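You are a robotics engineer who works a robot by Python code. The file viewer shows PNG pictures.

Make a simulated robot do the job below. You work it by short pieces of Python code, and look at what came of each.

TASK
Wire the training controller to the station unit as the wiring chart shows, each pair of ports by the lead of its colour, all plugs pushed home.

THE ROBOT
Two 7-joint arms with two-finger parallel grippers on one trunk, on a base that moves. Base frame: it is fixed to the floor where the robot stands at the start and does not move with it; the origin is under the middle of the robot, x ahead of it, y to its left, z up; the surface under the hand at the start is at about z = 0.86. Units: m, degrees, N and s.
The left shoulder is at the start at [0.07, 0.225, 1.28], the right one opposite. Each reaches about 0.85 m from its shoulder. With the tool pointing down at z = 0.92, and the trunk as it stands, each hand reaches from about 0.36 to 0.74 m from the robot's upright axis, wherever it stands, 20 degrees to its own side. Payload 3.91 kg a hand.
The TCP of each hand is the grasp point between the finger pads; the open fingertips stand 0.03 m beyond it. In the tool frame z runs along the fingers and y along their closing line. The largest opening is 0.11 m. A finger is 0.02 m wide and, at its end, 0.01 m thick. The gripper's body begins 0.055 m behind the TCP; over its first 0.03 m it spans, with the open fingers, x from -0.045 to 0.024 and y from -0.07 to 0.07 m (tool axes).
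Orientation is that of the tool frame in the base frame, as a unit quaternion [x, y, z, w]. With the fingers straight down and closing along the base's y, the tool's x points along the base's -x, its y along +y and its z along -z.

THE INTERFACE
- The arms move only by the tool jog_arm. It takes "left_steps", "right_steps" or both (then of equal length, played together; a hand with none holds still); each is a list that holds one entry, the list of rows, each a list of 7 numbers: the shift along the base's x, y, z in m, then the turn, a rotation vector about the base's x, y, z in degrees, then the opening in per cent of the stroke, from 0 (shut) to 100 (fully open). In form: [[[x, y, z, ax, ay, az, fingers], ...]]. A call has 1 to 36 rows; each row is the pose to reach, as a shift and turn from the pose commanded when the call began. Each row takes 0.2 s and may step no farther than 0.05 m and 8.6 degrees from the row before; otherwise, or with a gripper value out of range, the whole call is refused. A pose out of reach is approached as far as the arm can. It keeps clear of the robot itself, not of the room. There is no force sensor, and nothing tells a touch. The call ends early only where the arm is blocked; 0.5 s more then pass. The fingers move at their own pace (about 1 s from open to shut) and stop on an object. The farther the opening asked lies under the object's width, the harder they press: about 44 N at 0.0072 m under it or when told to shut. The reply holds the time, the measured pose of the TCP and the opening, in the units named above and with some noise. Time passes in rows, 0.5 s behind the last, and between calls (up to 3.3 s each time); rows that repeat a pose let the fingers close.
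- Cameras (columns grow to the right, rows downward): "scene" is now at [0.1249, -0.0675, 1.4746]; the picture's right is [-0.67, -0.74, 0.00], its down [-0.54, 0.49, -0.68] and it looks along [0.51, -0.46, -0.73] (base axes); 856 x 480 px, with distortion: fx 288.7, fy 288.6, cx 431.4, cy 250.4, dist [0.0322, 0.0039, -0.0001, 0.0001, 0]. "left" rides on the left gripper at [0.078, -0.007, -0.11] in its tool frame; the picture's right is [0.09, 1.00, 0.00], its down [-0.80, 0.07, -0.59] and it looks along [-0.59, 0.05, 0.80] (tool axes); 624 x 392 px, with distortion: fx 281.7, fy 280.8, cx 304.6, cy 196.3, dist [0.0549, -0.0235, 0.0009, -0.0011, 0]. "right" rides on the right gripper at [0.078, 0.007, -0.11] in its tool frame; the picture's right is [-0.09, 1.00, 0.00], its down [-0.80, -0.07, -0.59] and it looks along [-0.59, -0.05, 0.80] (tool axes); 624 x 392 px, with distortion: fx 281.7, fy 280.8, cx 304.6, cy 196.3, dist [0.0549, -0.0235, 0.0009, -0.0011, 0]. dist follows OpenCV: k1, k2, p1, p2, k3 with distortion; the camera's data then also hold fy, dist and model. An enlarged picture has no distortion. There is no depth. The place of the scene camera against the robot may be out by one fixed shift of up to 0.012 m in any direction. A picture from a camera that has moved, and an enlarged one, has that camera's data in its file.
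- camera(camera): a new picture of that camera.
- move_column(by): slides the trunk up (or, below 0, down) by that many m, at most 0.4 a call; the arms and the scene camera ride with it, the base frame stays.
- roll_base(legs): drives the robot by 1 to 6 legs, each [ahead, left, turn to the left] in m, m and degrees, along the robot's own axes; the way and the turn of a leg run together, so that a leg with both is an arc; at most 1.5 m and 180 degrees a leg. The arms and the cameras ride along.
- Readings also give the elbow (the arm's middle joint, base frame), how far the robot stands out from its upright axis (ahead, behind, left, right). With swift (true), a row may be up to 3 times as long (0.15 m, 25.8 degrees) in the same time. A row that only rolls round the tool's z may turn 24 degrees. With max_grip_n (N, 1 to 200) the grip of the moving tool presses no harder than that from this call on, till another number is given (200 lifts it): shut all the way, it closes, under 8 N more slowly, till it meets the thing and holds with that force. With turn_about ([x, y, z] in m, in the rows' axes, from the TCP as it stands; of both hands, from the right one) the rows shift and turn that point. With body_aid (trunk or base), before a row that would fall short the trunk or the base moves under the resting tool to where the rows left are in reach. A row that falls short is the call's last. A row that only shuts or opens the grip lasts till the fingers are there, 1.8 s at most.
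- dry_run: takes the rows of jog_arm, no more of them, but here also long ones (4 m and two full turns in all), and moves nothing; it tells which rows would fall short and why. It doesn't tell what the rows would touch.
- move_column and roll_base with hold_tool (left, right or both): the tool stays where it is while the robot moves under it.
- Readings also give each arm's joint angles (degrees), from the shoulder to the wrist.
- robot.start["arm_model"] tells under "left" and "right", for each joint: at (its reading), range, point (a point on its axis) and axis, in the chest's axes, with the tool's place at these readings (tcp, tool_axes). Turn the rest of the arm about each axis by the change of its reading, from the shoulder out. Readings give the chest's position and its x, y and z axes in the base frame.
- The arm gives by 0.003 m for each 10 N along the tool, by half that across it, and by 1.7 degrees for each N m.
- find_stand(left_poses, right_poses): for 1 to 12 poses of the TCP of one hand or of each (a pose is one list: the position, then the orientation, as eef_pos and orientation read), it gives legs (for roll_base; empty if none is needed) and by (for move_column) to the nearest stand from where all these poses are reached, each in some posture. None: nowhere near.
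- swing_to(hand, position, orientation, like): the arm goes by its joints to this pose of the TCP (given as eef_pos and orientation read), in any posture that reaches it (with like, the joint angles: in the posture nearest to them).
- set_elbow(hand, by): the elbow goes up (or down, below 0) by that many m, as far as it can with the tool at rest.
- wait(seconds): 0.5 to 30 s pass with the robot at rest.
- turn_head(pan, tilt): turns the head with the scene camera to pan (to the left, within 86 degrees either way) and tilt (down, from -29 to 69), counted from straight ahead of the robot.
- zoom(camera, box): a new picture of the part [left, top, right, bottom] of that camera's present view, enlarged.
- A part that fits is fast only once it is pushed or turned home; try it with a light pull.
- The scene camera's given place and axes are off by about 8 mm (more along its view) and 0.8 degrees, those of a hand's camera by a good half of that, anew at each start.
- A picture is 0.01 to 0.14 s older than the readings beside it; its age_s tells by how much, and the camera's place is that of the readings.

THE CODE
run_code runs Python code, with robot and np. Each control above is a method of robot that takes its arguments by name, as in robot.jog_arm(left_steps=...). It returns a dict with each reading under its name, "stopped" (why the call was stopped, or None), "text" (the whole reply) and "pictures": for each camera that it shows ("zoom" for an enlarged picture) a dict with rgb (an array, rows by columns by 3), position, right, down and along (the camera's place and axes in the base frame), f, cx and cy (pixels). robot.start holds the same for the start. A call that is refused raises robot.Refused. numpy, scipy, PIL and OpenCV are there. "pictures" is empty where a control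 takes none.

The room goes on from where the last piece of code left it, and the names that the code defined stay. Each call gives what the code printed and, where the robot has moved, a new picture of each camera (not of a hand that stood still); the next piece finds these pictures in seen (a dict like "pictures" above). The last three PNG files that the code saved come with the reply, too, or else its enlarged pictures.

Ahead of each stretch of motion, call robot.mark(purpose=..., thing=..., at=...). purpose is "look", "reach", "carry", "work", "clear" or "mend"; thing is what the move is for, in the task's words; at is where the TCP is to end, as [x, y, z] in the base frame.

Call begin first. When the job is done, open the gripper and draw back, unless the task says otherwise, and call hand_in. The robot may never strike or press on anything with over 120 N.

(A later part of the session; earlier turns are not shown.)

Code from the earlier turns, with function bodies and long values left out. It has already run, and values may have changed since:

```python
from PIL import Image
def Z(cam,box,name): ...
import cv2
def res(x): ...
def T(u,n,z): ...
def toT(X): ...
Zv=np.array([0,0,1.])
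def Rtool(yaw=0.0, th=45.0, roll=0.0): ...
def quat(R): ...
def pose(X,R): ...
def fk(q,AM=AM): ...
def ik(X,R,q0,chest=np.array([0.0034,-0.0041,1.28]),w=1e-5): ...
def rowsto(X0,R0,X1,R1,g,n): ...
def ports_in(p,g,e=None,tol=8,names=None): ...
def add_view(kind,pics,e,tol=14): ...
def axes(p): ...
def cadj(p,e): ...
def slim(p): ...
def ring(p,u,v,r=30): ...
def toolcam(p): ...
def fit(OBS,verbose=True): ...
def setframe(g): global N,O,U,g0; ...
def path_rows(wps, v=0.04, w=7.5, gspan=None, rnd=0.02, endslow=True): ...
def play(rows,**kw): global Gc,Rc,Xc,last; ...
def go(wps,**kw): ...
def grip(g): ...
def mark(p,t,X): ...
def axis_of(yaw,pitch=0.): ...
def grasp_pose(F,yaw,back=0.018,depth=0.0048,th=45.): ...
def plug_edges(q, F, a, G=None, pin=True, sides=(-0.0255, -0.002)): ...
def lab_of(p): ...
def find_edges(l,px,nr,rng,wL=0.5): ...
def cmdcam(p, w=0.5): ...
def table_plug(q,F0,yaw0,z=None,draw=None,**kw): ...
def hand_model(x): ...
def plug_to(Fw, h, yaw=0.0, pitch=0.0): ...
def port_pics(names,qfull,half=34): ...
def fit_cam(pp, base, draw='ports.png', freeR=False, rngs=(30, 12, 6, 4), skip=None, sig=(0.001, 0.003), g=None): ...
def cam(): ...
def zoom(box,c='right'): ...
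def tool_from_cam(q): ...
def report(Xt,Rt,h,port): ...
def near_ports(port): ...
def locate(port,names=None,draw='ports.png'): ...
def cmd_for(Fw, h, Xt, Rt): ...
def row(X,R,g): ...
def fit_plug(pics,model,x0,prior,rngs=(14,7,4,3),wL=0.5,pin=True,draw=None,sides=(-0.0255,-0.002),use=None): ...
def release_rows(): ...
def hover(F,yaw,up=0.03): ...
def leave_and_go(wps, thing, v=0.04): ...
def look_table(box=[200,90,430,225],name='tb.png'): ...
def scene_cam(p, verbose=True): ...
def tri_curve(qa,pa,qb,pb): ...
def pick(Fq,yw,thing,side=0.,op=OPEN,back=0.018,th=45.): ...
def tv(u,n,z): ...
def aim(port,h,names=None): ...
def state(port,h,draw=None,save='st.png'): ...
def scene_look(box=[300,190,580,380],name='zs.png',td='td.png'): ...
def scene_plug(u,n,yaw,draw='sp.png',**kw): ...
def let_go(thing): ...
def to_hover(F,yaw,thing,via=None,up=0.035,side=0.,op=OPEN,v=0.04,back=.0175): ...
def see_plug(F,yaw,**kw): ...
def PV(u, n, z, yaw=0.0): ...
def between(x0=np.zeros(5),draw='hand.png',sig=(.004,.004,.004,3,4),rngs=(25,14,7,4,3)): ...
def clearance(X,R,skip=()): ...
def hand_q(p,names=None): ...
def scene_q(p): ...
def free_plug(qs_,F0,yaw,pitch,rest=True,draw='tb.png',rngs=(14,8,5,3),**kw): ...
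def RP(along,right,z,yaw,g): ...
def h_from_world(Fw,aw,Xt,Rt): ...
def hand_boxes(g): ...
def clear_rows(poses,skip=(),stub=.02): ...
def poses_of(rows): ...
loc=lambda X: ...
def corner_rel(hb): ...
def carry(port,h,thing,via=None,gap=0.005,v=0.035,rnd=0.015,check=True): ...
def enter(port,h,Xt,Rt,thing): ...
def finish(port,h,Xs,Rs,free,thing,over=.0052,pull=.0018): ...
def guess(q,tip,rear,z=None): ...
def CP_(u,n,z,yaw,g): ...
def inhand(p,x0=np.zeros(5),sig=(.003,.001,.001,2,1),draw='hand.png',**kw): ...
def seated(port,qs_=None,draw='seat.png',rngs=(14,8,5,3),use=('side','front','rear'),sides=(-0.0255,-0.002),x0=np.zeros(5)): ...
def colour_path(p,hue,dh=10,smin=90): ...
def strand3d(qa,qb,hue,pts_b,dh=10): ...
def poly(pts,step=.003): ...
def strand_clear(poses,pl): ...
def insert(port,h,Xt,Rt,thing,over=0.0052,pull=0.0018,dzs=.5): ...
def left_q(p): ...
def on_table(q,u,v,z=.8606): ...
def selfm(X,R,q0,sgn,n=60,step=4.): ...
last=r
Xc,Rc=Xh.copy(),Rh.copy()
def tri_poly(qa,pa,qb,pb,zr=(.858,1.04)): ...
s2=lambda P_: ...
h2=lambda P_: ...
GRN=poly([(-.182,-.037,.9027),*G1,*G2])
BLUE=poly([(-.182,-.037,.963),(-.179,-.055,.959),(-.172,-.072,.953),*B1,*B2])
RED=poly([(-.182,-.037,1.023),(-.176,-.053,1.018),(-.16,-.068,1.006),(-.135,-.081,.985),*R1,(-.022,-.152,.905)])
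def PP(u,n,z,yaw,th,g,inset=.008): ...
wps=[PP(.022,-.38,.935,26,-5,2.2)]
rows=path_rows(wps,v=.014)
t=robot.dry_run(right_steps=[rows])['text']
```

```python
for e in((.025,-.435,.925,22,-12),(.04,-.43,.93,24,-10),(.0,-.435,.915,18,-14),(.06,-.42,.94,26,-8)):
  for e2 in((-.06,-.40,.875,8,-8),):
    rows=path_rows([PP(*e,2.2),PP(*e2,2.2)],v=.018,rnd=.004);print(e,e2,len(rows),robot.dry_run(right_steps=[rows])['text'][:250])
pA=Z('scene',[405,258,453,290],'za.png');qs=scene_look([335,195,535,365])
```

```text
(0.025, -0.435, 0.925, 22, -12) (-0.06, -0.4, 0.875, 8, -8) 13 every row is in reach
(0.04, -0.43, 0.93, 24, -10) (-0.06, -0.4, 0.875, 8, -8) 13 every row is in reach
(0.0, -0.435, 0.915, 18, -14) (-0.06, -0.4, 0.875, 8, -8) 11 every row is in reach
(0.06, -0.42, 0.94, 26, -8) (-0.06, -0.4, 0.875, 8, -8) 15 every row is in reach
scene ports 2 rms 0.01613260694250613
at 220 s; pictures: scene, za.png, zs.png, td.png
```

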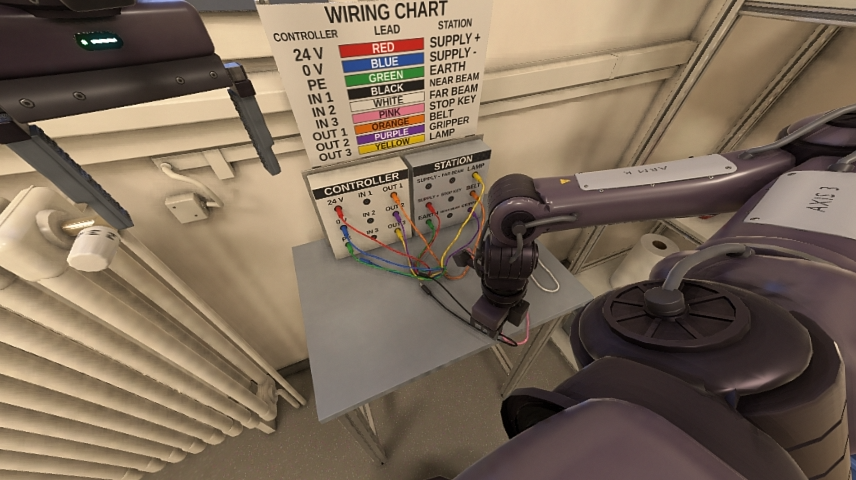

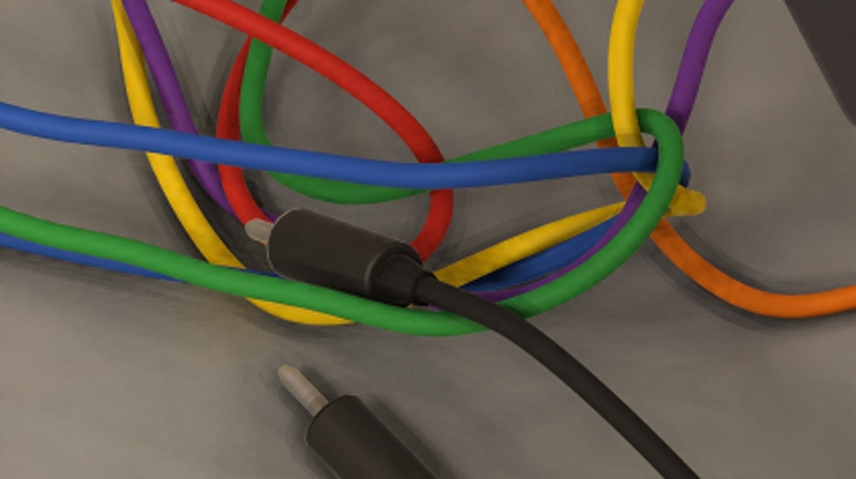

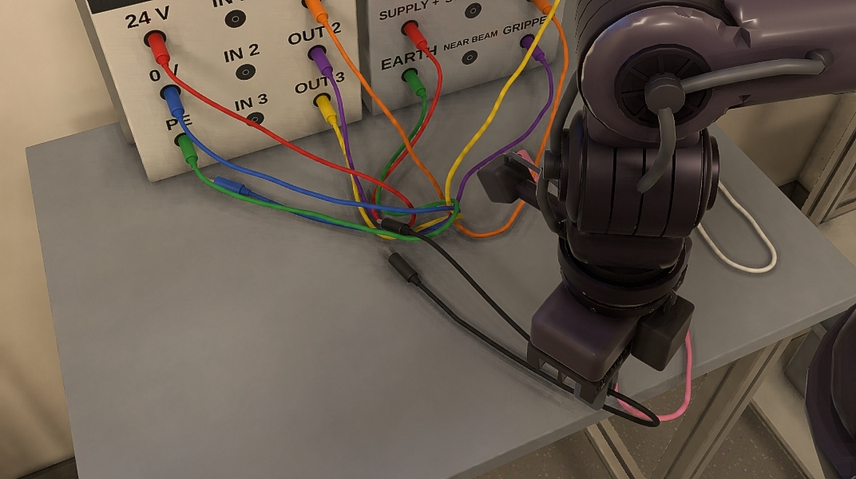

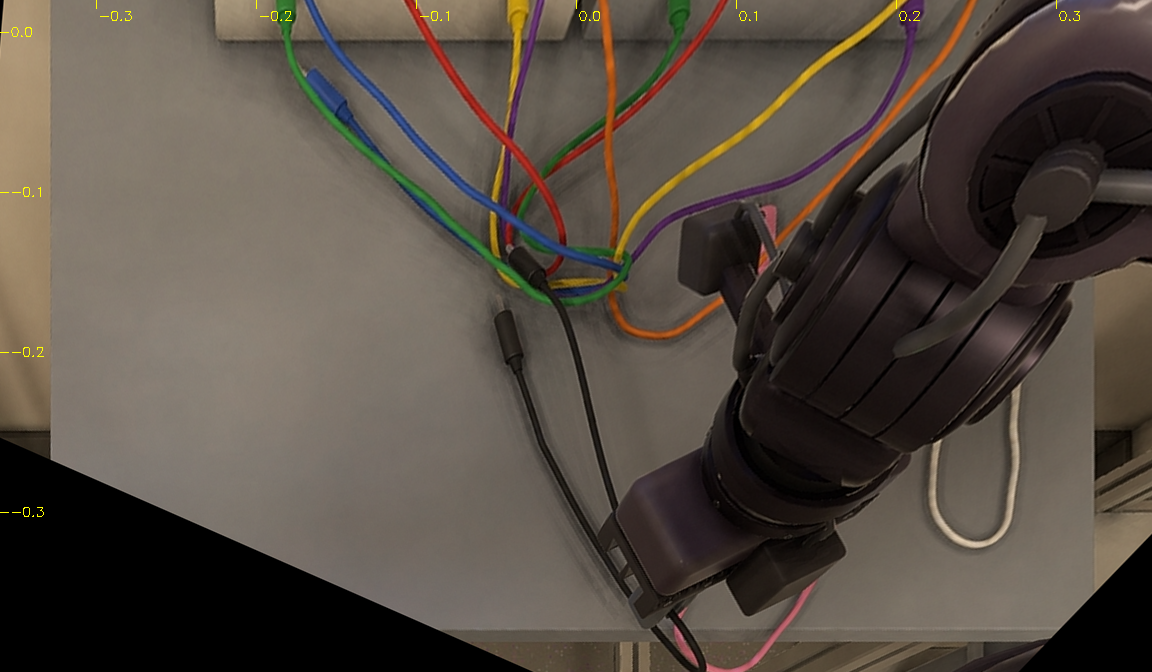

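```python
go([PP(.035,-.437,.932,23,-12,2.2)],v=.014)
pA=Z('scene',[400,255,470,305],'za.png');qs=scene_look([335,195,535,365],td=None)
```

```text
t 221.8 rows 6 TCP(u,n,z) [ 0.0321 -0.4324  0.9563] off mm [-1.1  0.2  2.2] deg 0.37 w 0.0038 q [50.8, 103.0, -73.8, 144.0, -79.4, -5.7, -52.5]  
scene ports 2 rms 0.01538926937844016
at 222 s; pictures: scene, right, za.png, zs.png
```

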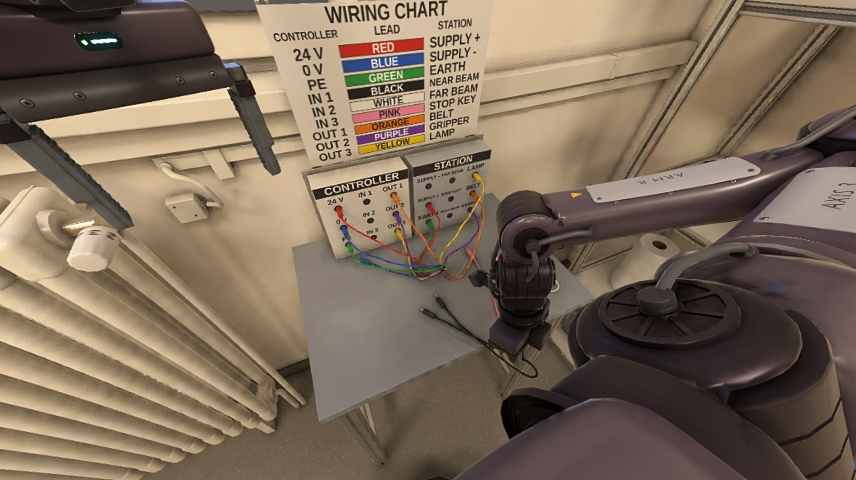

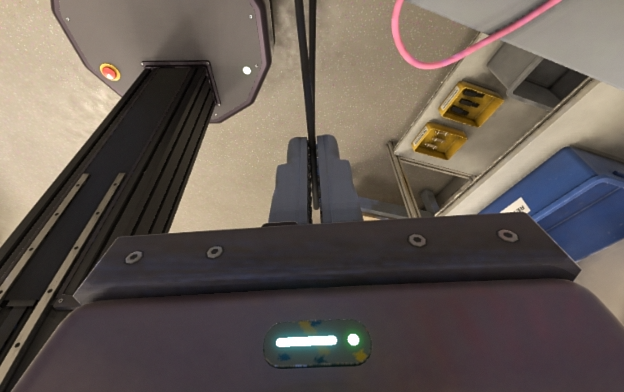

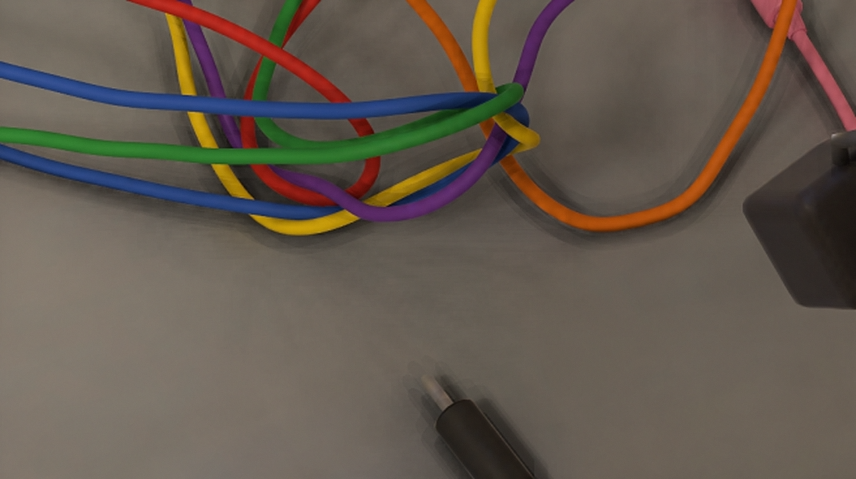

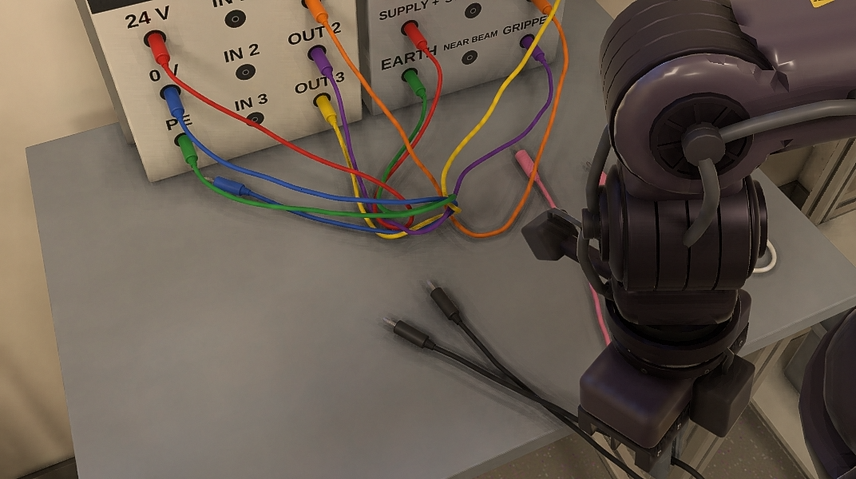

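```python
wps=[PP(.015,-.42,.895,18,-10,2.2),PP(-.01,-.395,.872,8,-8,2.2)]
rows=path_rows(wps,v=.016,rnd=.008);t=robot.dry_run(right_steps=[rows])['text'];print(t[:300])
if 'every row' in t:
    play(rows);qs=scene_look([335,195,575,405])
```

```text
every row is in reach
t 223.8 rows 8 TCP(u,n,z) [-0.0112 -0.3902  0.8944] off mm [-0.7  1.7  0. ] deg 0.23 w 0.0038 q [46.4, 88.1, -76.8, 132.2, -72.8, -14.7, -37.3]  
scene ports 3 rms 0.027263606848361162
at 224 s; pictures: scene, right, zs.png, td.png
```

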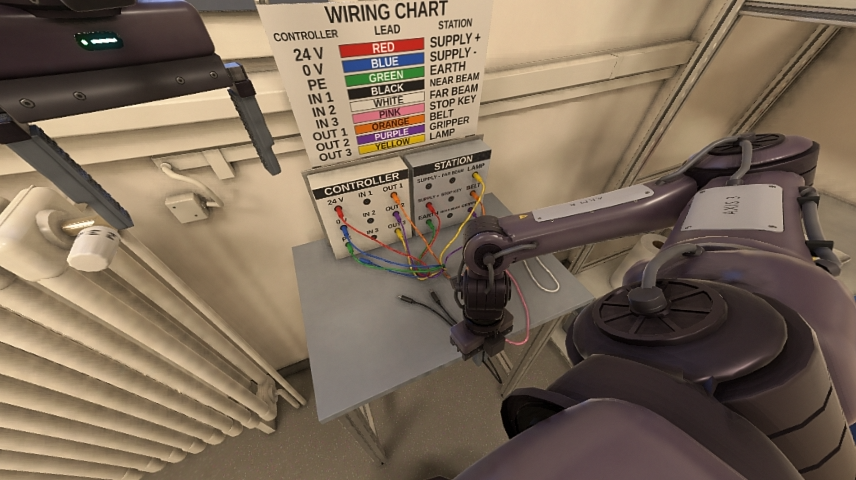

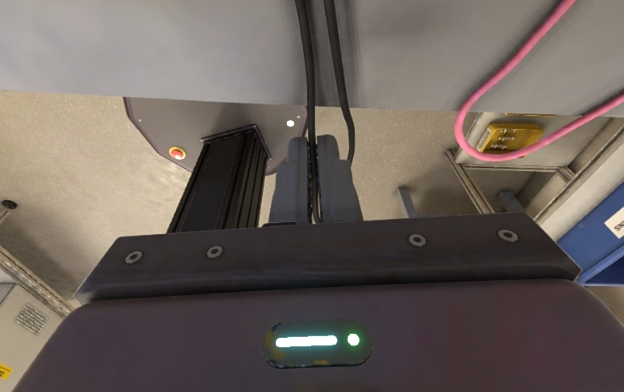

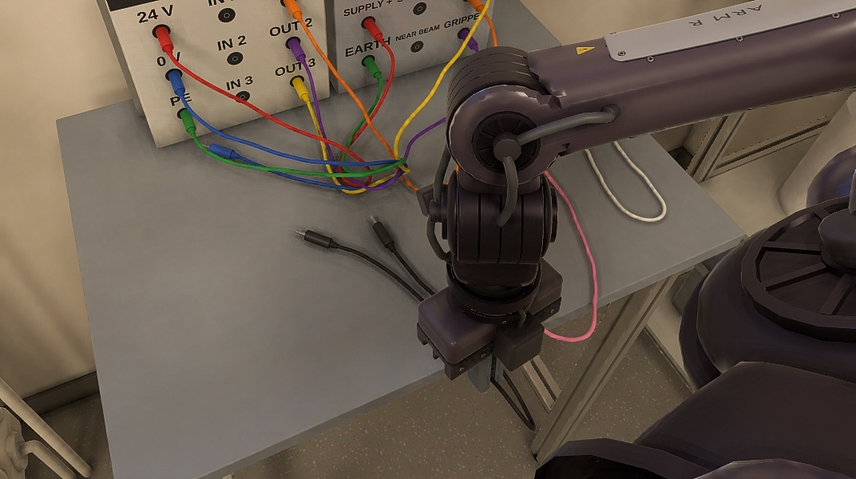

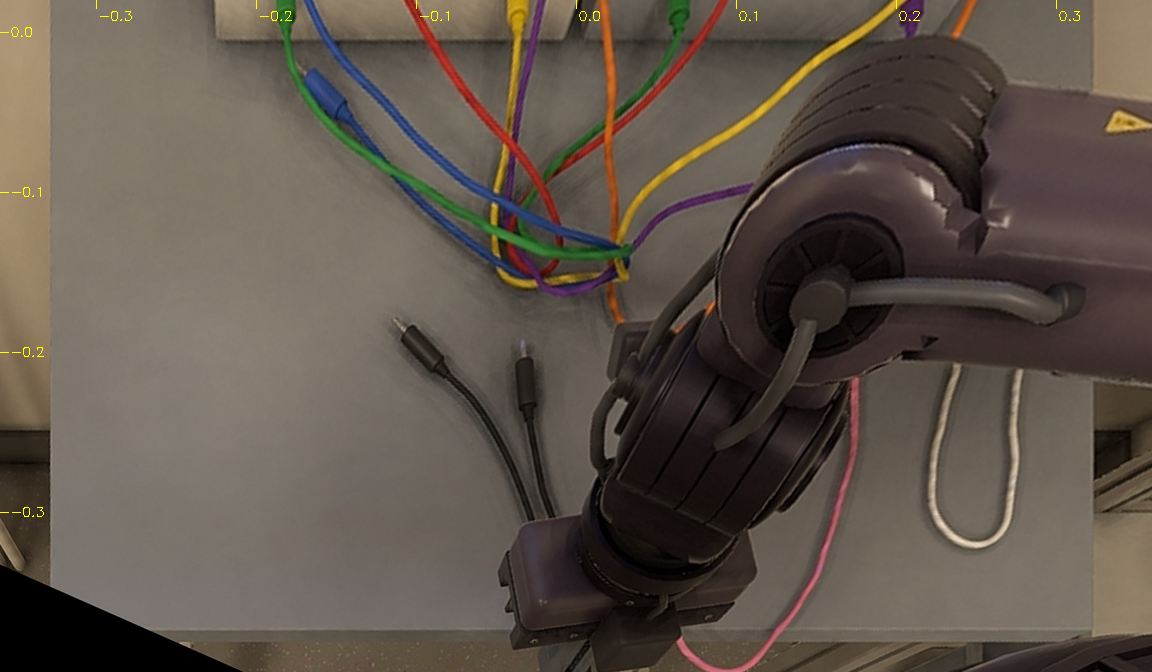

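```python
SA=scene_cam(zoom([335,195,477,300],'scene'));Image.fromarray(SA['rgb']).save('sa.png')
mark('clear','black lead',Xc+Zv*.04);play([row(Xc,Rc,13)])
wps=[PP(-.015,-.385,.905,8,-4,13),PP(-.06,-.32,.93,0,18,6),CP_(-.14,-.20,.05,-15,0),CP_(-.145,-.175,.025,-20,0)]
rows=path_rows(wps,v=.032,rnd=.012);rows[0][6]=rows[1][6]=13
t=robot.dry_run(right_steps=[rows])['text'];print(len(rows),t[:400]);print(strand_clear(poses_of(rows),GRN))
if 'every row' in t:
    mark('reach','blue lead (to draw its plug out from under the green lead)',CP_(-.107,-.066,0,-20,0)[0])
    play(rows);qs=scene_look([335,195,575,405],td=None)
```

```text
scene ports 2 rms 0.02107242550965395
t 224.5 rows 1 TCP(u,n,z) [-0.0115 -0.3908  0.8946] off mm [-1.   1.   0.2] deg 0.33 w 0.0147 q [46.4, 88.1, -76.8, 132.3, -72.8, -14.6, -37.2]  
14 every row is in reach
46.8 mm (R0 row 13 at 135 mm)
t 228.2 rows 14 TCP(u,n,z) [-0.1507 -0.1886  0.9126] off mm [-0.6  0.4 -0.6] deg 0.2 w 0.0 q [92.5, 31.1, -128.4, 110.1, -80.5, -49.6, 38.5]  
scene ports 2 rms 0.006801537013736975
at 228 s; pictures: scene, right, sa.png, zs.png
```

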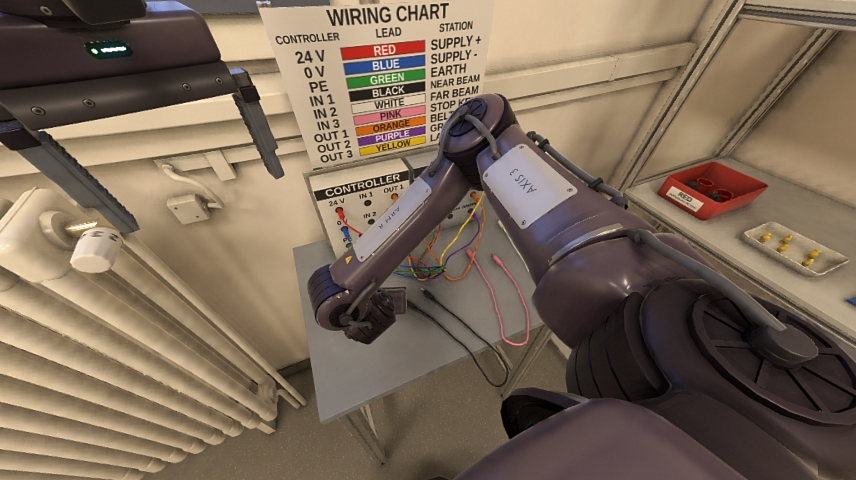

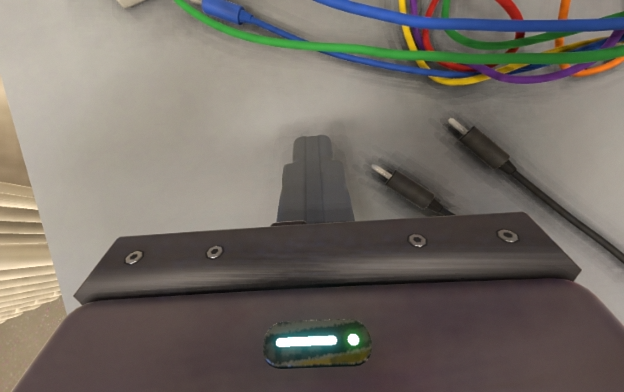

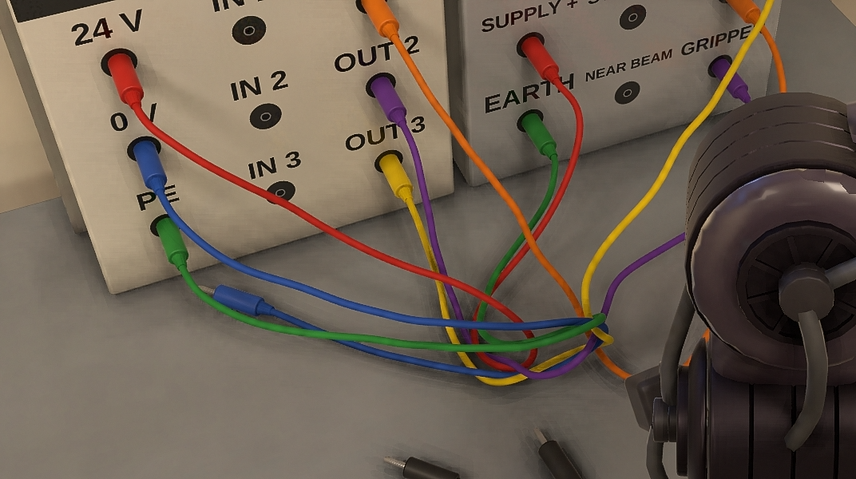

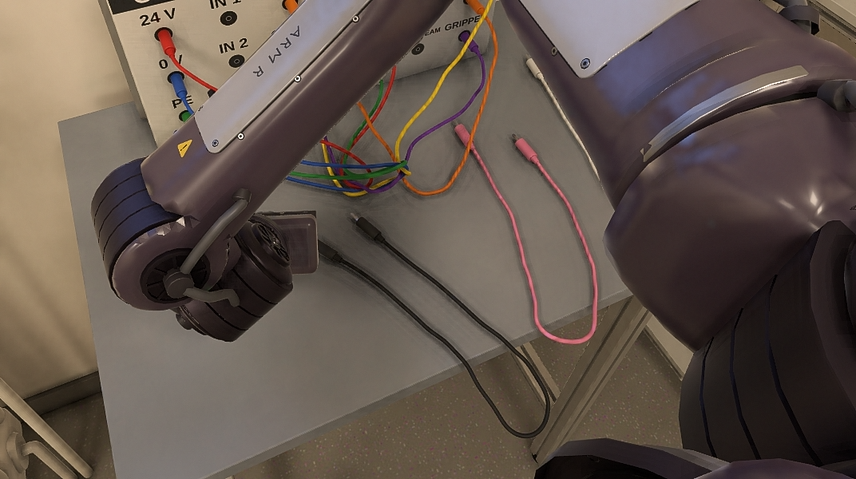

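```python
print(last['right_elbow'],toT(np.array(last['right_elbow'])),last['chest position'])
ch=np.array(last['chest position']);qn=np.array(last['right_joint angles'])
print(np.array([toT(p_+ch) for p_ in fk(qn)[2]]).round(3))
for yt in(-20,-10,0):
    X,R,_=CP_(-.107,-.066,0,yt,0);o=selfm(X,R,qn,-1)[::-1]+selfm(X,R,qn,1)[1:];print(yt)
    for q,el in o[::max(1,len(o)//6)]+[o[-1]]: print('  ',q.round(0),toT(el).round(3))
HB=cmdcam(zoom([160,0,460,110]));Image.fromarray(cv2.resize(HB['rgb'],None,fx=2,fy=2,interpolation=cv2.INTER_CUBIC)).save('hb.png')
Image.fromarray(cv2.resize(SA['rgb'][200:460,130:690],None,fx=2.5,fy=2.5,interpolation=cv2.INTER_CUBIC)).save('sa2.png')
```

```text
[0.406, -0.441, 1.2811] [-0.0008 -0.2865  1.2811] [0.0787, -0.0769, 1.2841]
[[-0.114 -0.603  1.285]
 [-0.048 -0.58   1.285]
 [-0.03  -0.492  1.289]
 [-0.003 -0.283  1.285]
 [-0.232 -0.309  1.116]
 [-0.197 -0.318  1.05 ]
 [-0.184 -0.281  1.012]]
-20
   [  10.   34.  -32.   96.   28.  -71. -133.] [ 0.079 -0.467  1.037]
   [  15.   43.  -38.   97.    4.  -73. -104.] [ 0.11  -0.443  1.069]
   [ 25.  49. -46.  96. -20. -72. -75.] [ 0.122 -0.413  1.102]
   [ 40.  52. -63.  94. -39. -68. -49.] [ 0.12  -0.377  1.141]
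   [ 60.  52. -87.  93. -50. -61. -28.] [ 0.106 -0.341  1.188]
   [  80.   47. -114.   92.  -53.  -52.   -9.] [ 0.075 -0.309  1.242]
   [  97.   34. -140.   93.  -50.  -41.    9.] [ 0.017 -0.287  1.301]
   [  99.   31. -145.   93.  -49.  -38.   13.] [ 0.001 -0.285  1.312]
-10
   [   2.   28.  -18.   99.   19.  -62. -144.] [ 0.069 -0.508  1.018]
   [   8.   42.  -28.  100.    1.  -64. -113.] [ 0.118 -0.469  1.06 ]
   [ 20.  52. -44.  99. -16. -63. -85.] [ 0.141 -0.426  1.109]
   [ 40.  58. -66.  98. -27. -60. -63.] [ 0.144 -0.387  1.158]
   [ 62.  58. -93.  98. -34. -55. -45.] [ 0.132 -0.353  1.204]
   [  84.   53. -120.   97.  -37.  -50.  -27.] [ 0.103 -0.321  1.255]
   [ 101.   39. -146.   98.  -35.  -42.   -7.] [ 0.042 -0.295  1.314]
   [ 101.   39. -146.   98.  -35.  -42.   -7.] [ 0.042 -0.295  1.314]
0
   [  -3.   19.   -4.  101.    5.  -56. -154.] [ 0.042 -0.543  1.001]
   [   1.   38.  -16.  101.   -7.  -56. -123.] [ 0.115 -0.498  1.046]
   [ 13.  54. -36. 101. -15. -54. -96.] [ 0.154 -0.446  1.107]
   [ 34.  62. -62. 100. -19. -51. -77.] [ 0.162 -0.404  1.161]
   [ 58.  64. -90. 100. -21. -48. -63.] [ 0.155 -0.373  1.206]
   [  81.   60. -119.  100.  -22.  -46.  -49.] [ 0.134 -0.343  1.251]
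   [ 100.   48. -146.  100.  -20.  -42.  -30.] [ 0.086 -0.312  1.307]
   [ 100.   48. -146.  100.  -20.  -42.  -30.] [ 0.086 -0.312  1.307]
at 228 s; pictures: hb.png, sa2.png
```

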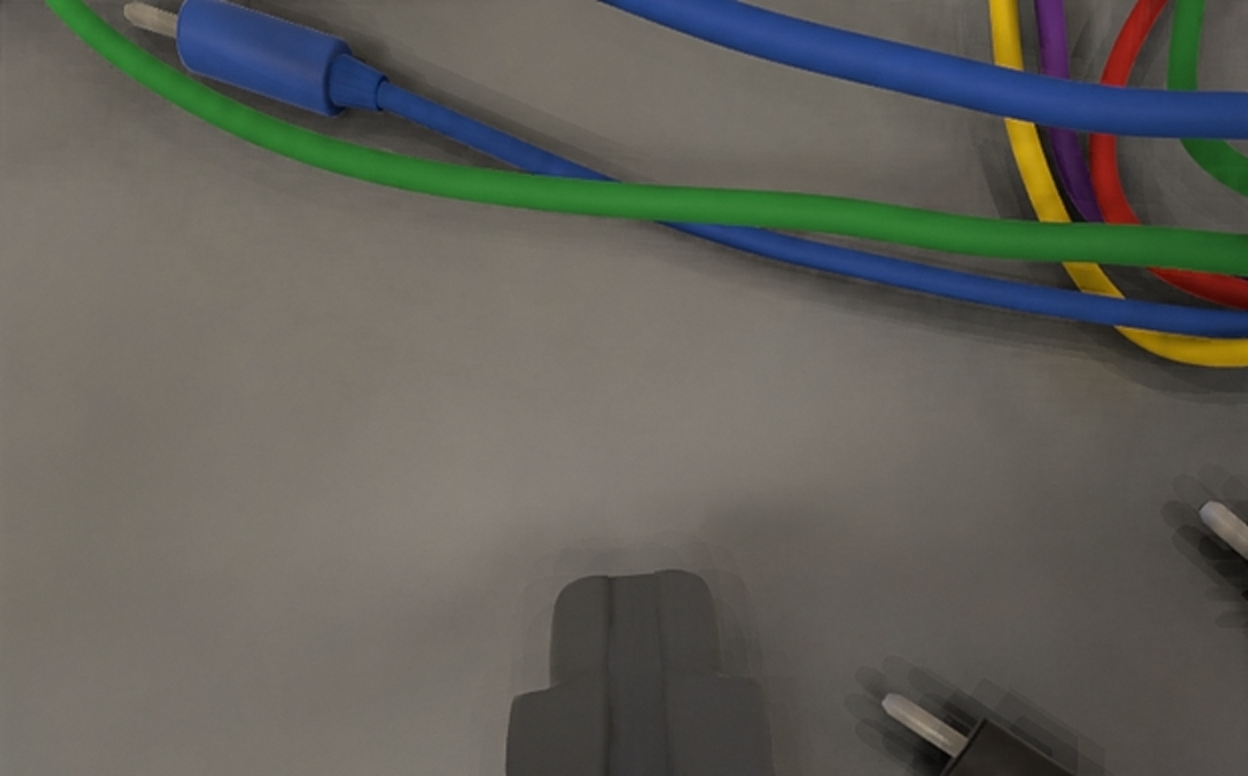

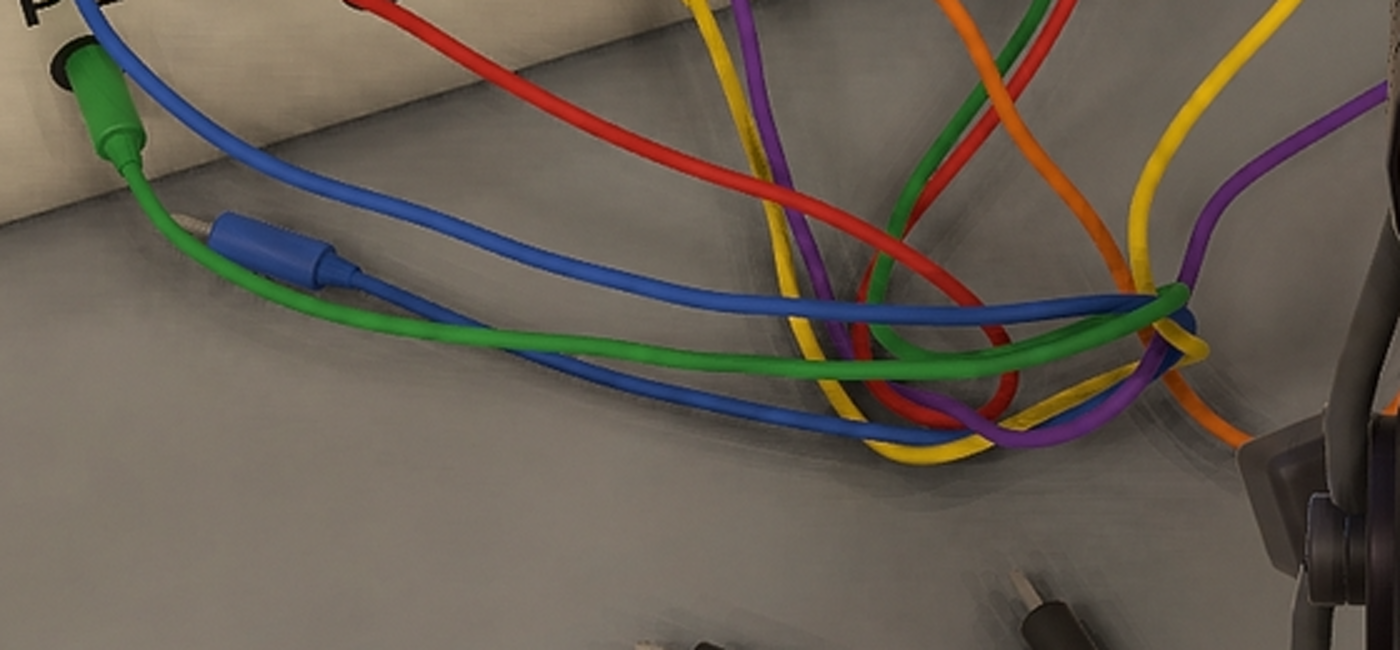

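```python
gS=s2([(133,175),(165,222),(220,265),(300,305),(400,328),(520,341),(650,355),(760,366),(880,371),(980,366),(1080,340),(1170,298)])
G1=tri_poly(SA,gS,HB,h2([(70,12),(180,90),(300,147),(450,183),(620,200),(800,213),(1000,240),(1200,252)]))
bS=s2([(85,0),(130,65),(200,127),(300,178),(420,215),(550,262),(700,297),(850,313),(1000,315),(1130,302)])
B1=tri_poly(SA,bS,HB,h2([(680,5),(800,47),(950,82),(1100,110),(1230,116)]))
for uv in h2([(385,95),(480,137),(560,168),(720,232),(850,263),(1000,296)]): print(on_table(HB,*uv,z=.8606),on_table(HB,*uv,z=.865))
```

```text
[-0.179 -0.054  0.9  ] err 0.0 px  z range 0.895-0.904
   [-0.169 -0.066  0.893] err 0.0 px  z range 0.885-0.901
   [-0.157 -0.079  0.889] err 0.1 px  z range 0.877-0.900
   [-0.14  -0.102  0.899] err 0.1 px  z range 0.886-0.911
   [-0.122 -0.119  0.905] err 0.0 px  z range 0.894-0.915
   [-0.101 -0.129  0.903] err 0.0 px  z range 0.892-0.914
   [-0.091 -0.153  0.922] err 0.0 px  z range 0.913-0.932
   [-0.073 -0.164  0.922] err 0.1 px  z range 0.916-0.930
   [-0.117 -0.126  0.94 ] err 0.0 px  z range 0.935-0.944
   [-0.107 -0.133  0.937] err 0.0 px  z range 0.932-0.942
   [-0.095 -0.143  0.936] err 0.0 px  z range 0.928-0.943
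   [-0.076 -0.145  0.924] err 0.0 px  z range 0.905-0.937
   [-0.074 -0.159  0.937] err 0.0 px  z range 0.858-0.951
[-0.1397 -0.0516  0.8606] [-0.1401 -0.0555  0.865 ]
[-0.1278 -0.0665  0.8606] [-0.1285 -0.07    0.865 ]
[-0.1178 -0.078   0.8606] [-0.1187 -0.0813  0.865 ]
[-0.0983 -0.1008  0.8606] [-0.0997 -0.1035  0.865 ]
[-0.0814 -0.1153  0.8606] [-0.0832 -0.1177  0.865 ]
[-0.0622 -0.1312  0.8606] [-0.0644 -0.1332  0.865 ]
at 228 s; pictures: none, as the robot has not moved
```

```python
wps=[CP_(-.137,-.145,.010,-20,0),CP_(-.122,-.103,.009,-20,0),CP_(-.111,-.073,.010,-20,0),CP_(-.110,-.070,.0,-20,0)]
rows=path_rows(wps,v=.016,rnd=.003);b=clear_rows(poses_of(rows));t=robot.dry_run(right_steps=[rows])['text'];print(t[:300])
if 'every row' in t:
    play(rows);p=Z('right',[150,20,480,225],'zr.png')
```

```text
clear: 0V-stub 27 (body,row 9), OUT1-stub 41 (cam,row 10), PE-stub 44 (body,row 10), 0V 46 (body,row 9), OUT3-stub 47 (R1,row 10)
every row is in reach
t 230.8 rows 11 TCP(u,n,z) [-0.1155 -0.0855  0.8879] off mm [-0.4 -1.4 -0.3] deg 0.18 w 0.0 q [88.9, 42.0, -125.4, 93.9, -54.3, -48.4, 0.6]
at 231 s; pictures: scene, right, zr.png
```

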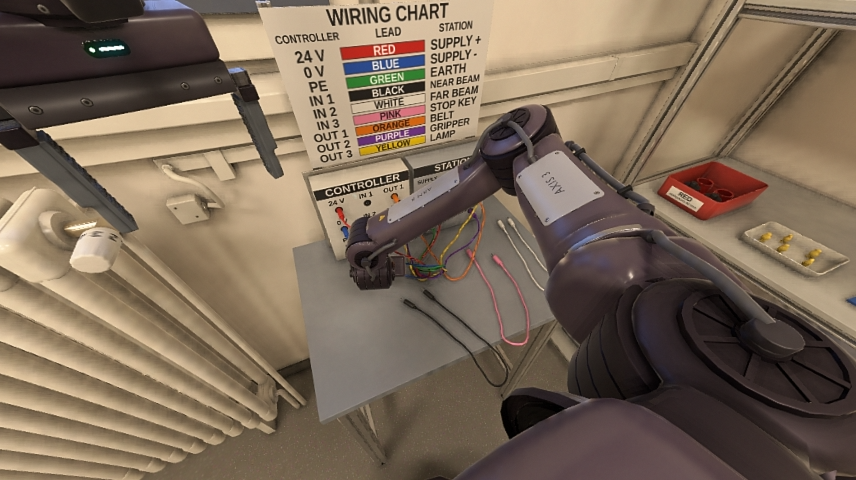

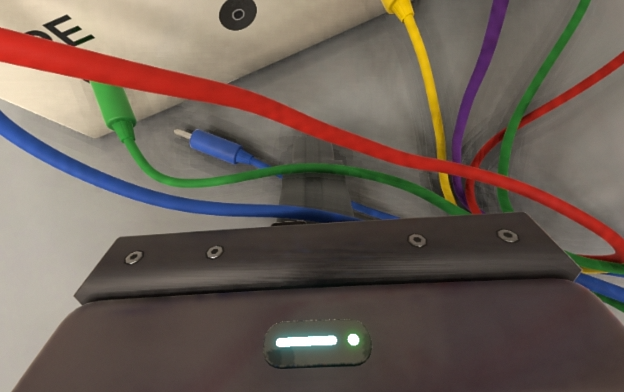

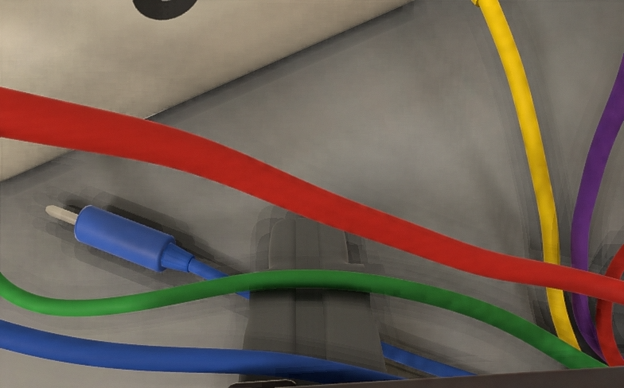

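```python
wps=[CP_(-.124,-.092,0,-18,0),CP_(-.141,-.122,0,-12,0),CP_(-.150,-.153,0,-4,0)]
rows=path_rows(wps,v=.014,rnd=.008);t=robot.dry_run(right_steps=[rows])['text'];print(t[:300])
if 'every row' in t:
    mark('carry','blue lead, its plug out from under the green lead',wps[-1][0])
    play(rows);p=Z('right',[150,20,480,225],'zr.png');qs=scene_look([335,195,535,365],td=None)
```

```text
every row is in reach
t 233.3 rows 10 TCP(u,n,z) [-0.1516 -0.1698  0.8882] off mm [-0.6 -1.9  0. ] deg 0.21 w 0.0 q [88.8, 48.0, -127.9, 112.5, -44.4, -59.3, -12.7]  
scene ports 2 rms 0.012138988077351545
at 233 s; pictures: scene, right, zr.png, zs.png
```

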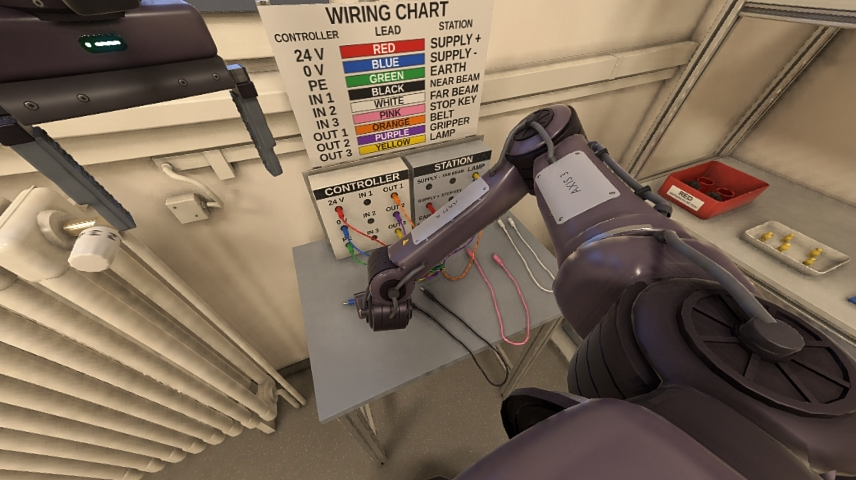

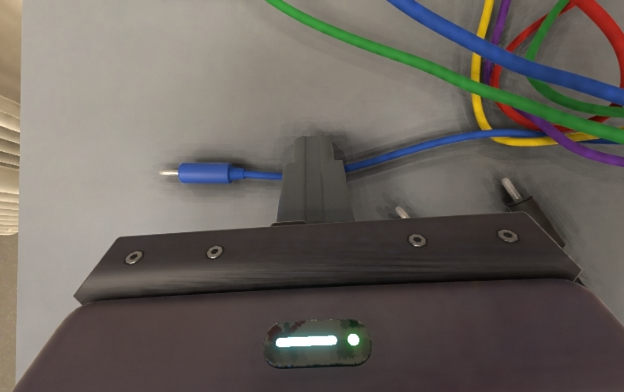

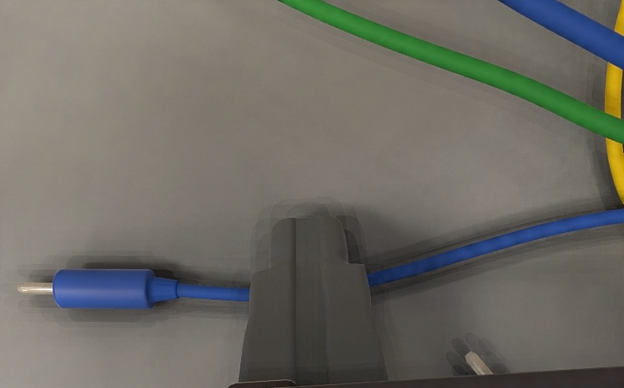

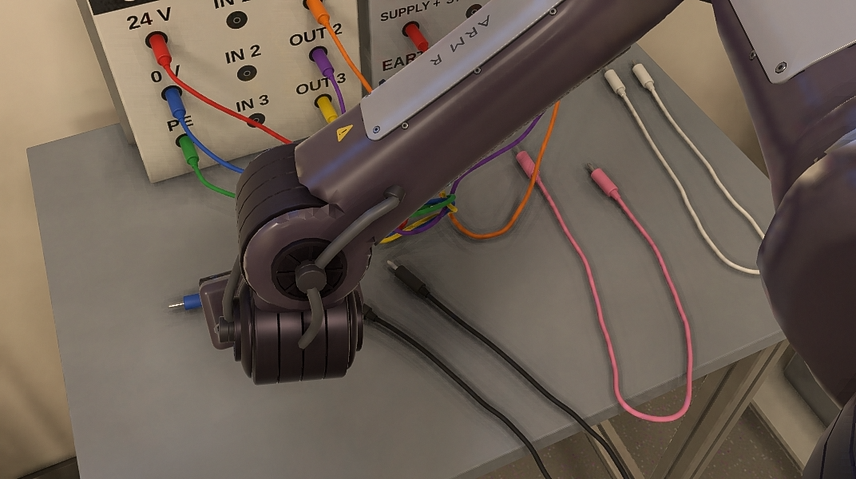

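```python
q=cmdcam(zoom([130,120,290,220]));qf=cmdcam(cam())
F0_,y0_=guess(qf,(159,173),(230,173));print(toT(F0_),y0_)
Fb,yb,info=table_plug(q,F0_,y0_,draw='tb.png',rngs=(14,7,4));print(toT(Fb),yb,info['med'])
for yt in(55,62,70,80):
    X,R=grasp_pose(Fb-axis_of(yb)*.017,yt,back=0)
    print(yt,'G',strand_clear([(X,R,22)],GRN),'B',strand_clear([(X,R,22)],BLUE),'R',strand_clear([(X,R,22)],RED),ik(X,R,np.array([60,60,-90,100,-20,-50,-60.]),ch)[0].round())
```

```text
[-0.2251 -0.1487  0.865 ] 81.75548276267025
[-0.2257 -0.1482  0.8638] 81.18626266723268 0.11219532580779817
55 G 10.0 mm (body row 0 at 150 mm) B 4.6 mm (body row 0 at 120 mm) R 35.1 mm (body row 0 at 114 mm) [  60.   69.  -97.  105.  -12.  -10. -106.]
62 G 0.7 mm (body row 0 at 135 mm) B -7.4 mm (body row 0 at 156 mm) R 27.6 mm (body row 0 at 108 mm) [  61.   68.  -97.  102.  -15.   -3. -111.]
70 G -2.7 mm (body row 0 at 120 mm) B -19.4 mm (body row 0 at 141 mm) R 18.3 mm (body row 0 at 180 mm) [  63.   68.  -98.   99.  -18.    5. -116.]
80 G -2.7 mm (body row 0 at 108 mm) B -28.6 mm (body row 0 at 120 mm) R -0.1 mm (body row 0 at 159 mm) [  67.   65.  -99.   93.  -23.   15. -124.]
at 233 s; pictures: tb.png
```

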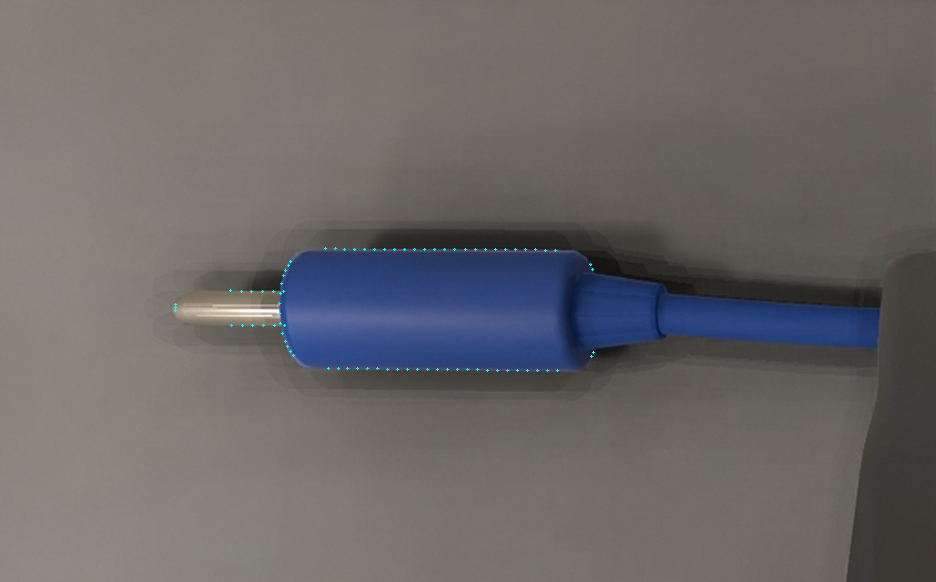

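```python
wps=[CP_(-.151,-.148,.016,-2,0),CP_(-.18,-.16,.03,25,12),CP_(-.206,-.155,.028,62,24)]
rows=path_rows(wps,v=.02,w=7.2,rnd=.008);t=robot.dry_run(right_steps=[rows])['text'];print(len(rows),t[:300]);pp=poses_of(rows);print(strand_clear(pp,GRN),strand_clear(pp,BLUE))
if 'every row' in t:
    mark('reach','blue lead, loose plug',grasp_pose(Fb,66)[0])
    play(rows);qs=scene_look([335,195,535,365],td=None)
```

```text
14 every row is in reach
21.2 mm (body row 11 at 153 mm) -4.2 mm (body row 13 at 147 mm)
t 236.6 rows 14 TCP(u,n,z) [-0.1935 -0.163   0.916 ] off mm [-0.6 -1.  -0.2] deg 0.28 w 0.0292 q [86.4, 69.5, -122.5, 107.9, -11.2, -2.9, -103.5]  
scene ports 3 rms 0.11679258693947343
at 237 s; pictures: scene, right, zs.png
```

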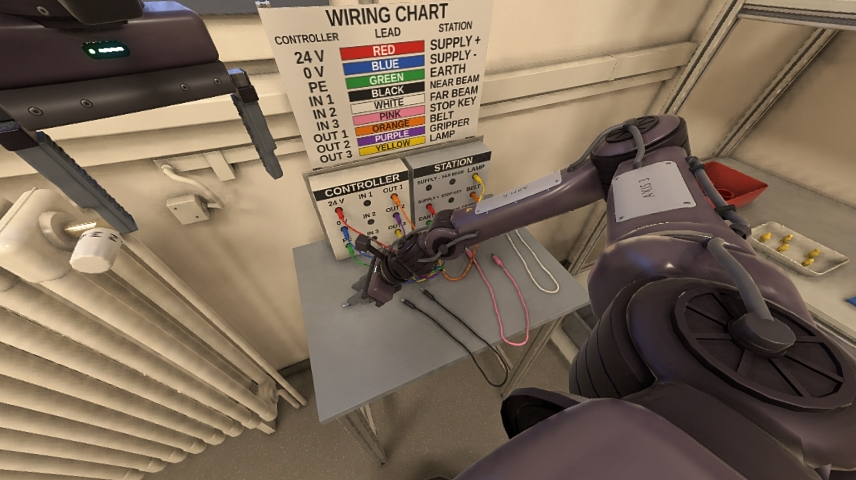

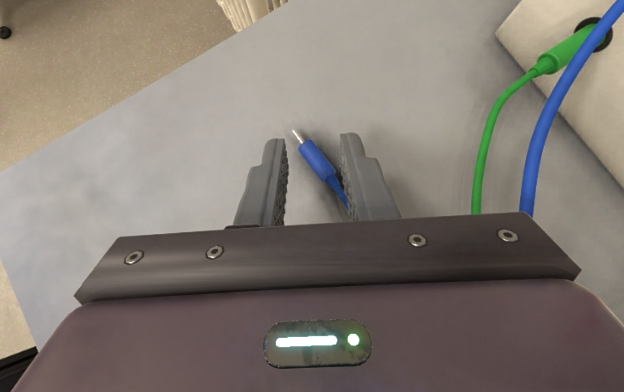

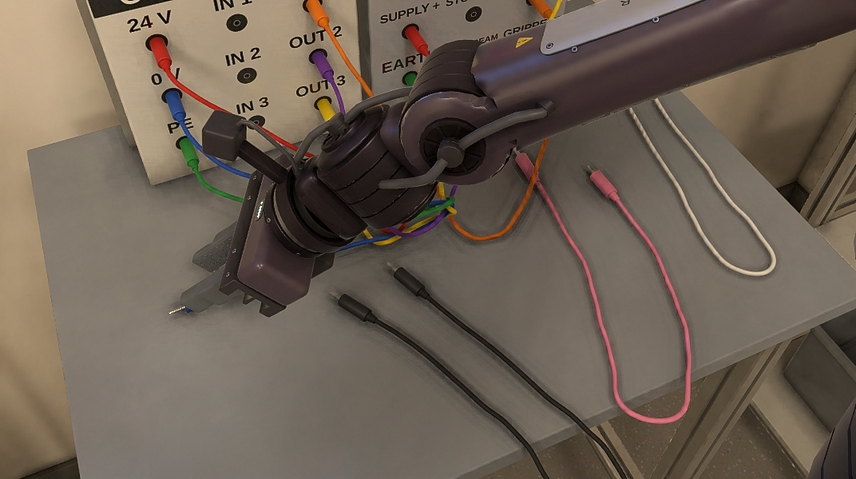

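```python
qf=cmdcam(cam());F0_,y0_=guess(qf,(293,130),(328,174));print(toT(F0_),y0_)
Fb,yb=see_plug(F0_,y0_)
yt=yb-14
Xg,Rg=grasp_pose(Fb-axis_of(yb)*.017,yt,back=0)
print(strand_clear([(Xg,Rg,22)],GRN),strand_clear([(Xg,Rg,22)],BLUE))
go([(Xg+Zv*.014,Rg,24),(Xg,Rg,24)],v=.016,rnd=.003)
hb=between(np.array([0,0,0,0,14.]),sig=(.004,.004,.004,3,8));corner_rel(hb)
```

```text
[-0.2265 -0.1506  0.865 ] 95.51884309050757
plug [-0.2271 -0.1508  0.865 ] 94.52 med 0.16 inl 81/81
-1.2 mm (body row 0 at 108 mm) -28.5 mm (body row 0 at 117 mm)
t 238.3 rows 6 TCP(u,n,z) [-0.1958 -0.1528  0.8894] off mm [-0.3 -0.9  0.8] deg 0.28 w 0.0258 q [84.7, 62.4, -123.4, 94.4, -12.3, 16.9, -115.8]  
between: fwd -2.27 right -2.95 up -1.90 mm pitch -0.85 yaw 17.43 med 0.07 inl 70/81
low corner along -15.8 up -3.3
front corner along -3.1 up 10.5
at 238 s; pictures: scene, right, tb.png, hand.png
```

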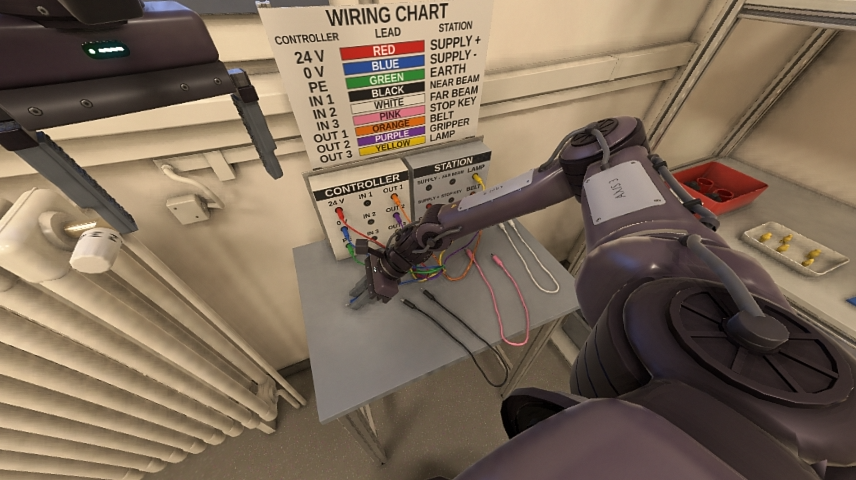

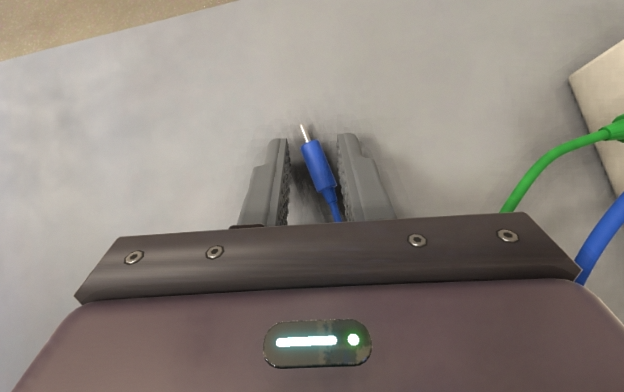

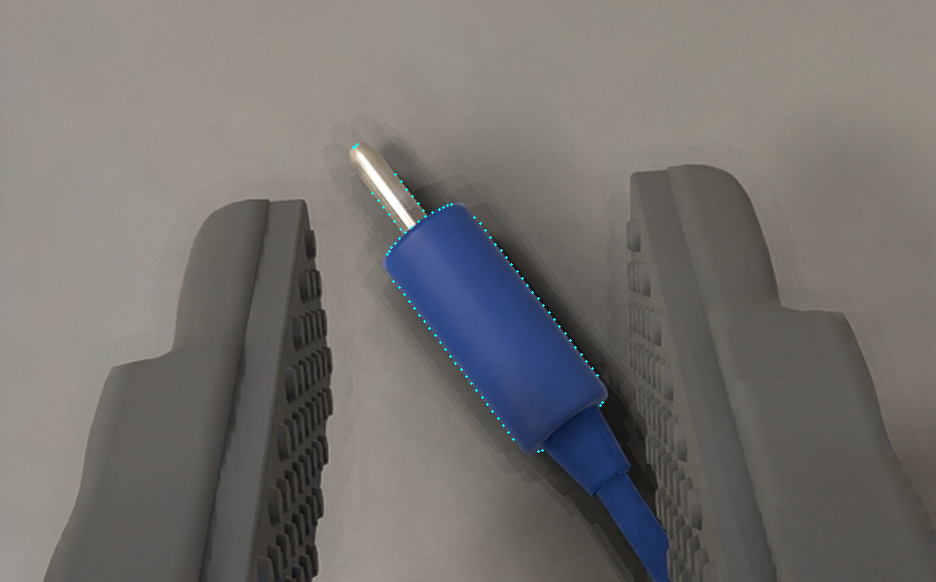

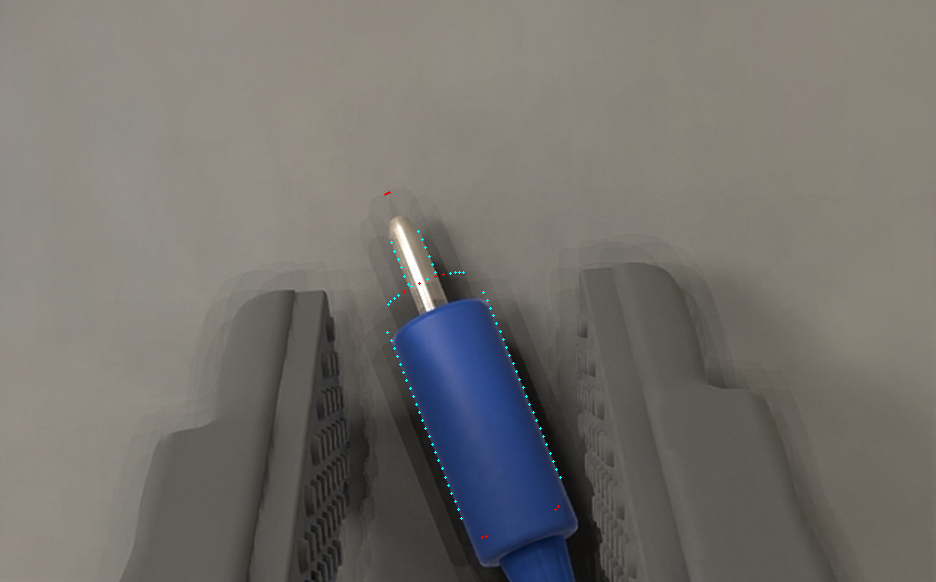

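```python
hb=between(np.array([-.0055,-.0028,-.0012,0,17.]),sig=(.002,.003,.002,2,6),rngs=(12,7,4,3));corner_rel(hb)
```

```text
between: fwd -5.89 right -1.91 up -0.66 mm pitch -0.06 yaw 17.49 med 0.07 inl 81/81
low corner along -12.1 up -4.3
front corner along 0.8 up 9.3
at 238 s; pictures: hand.png
```

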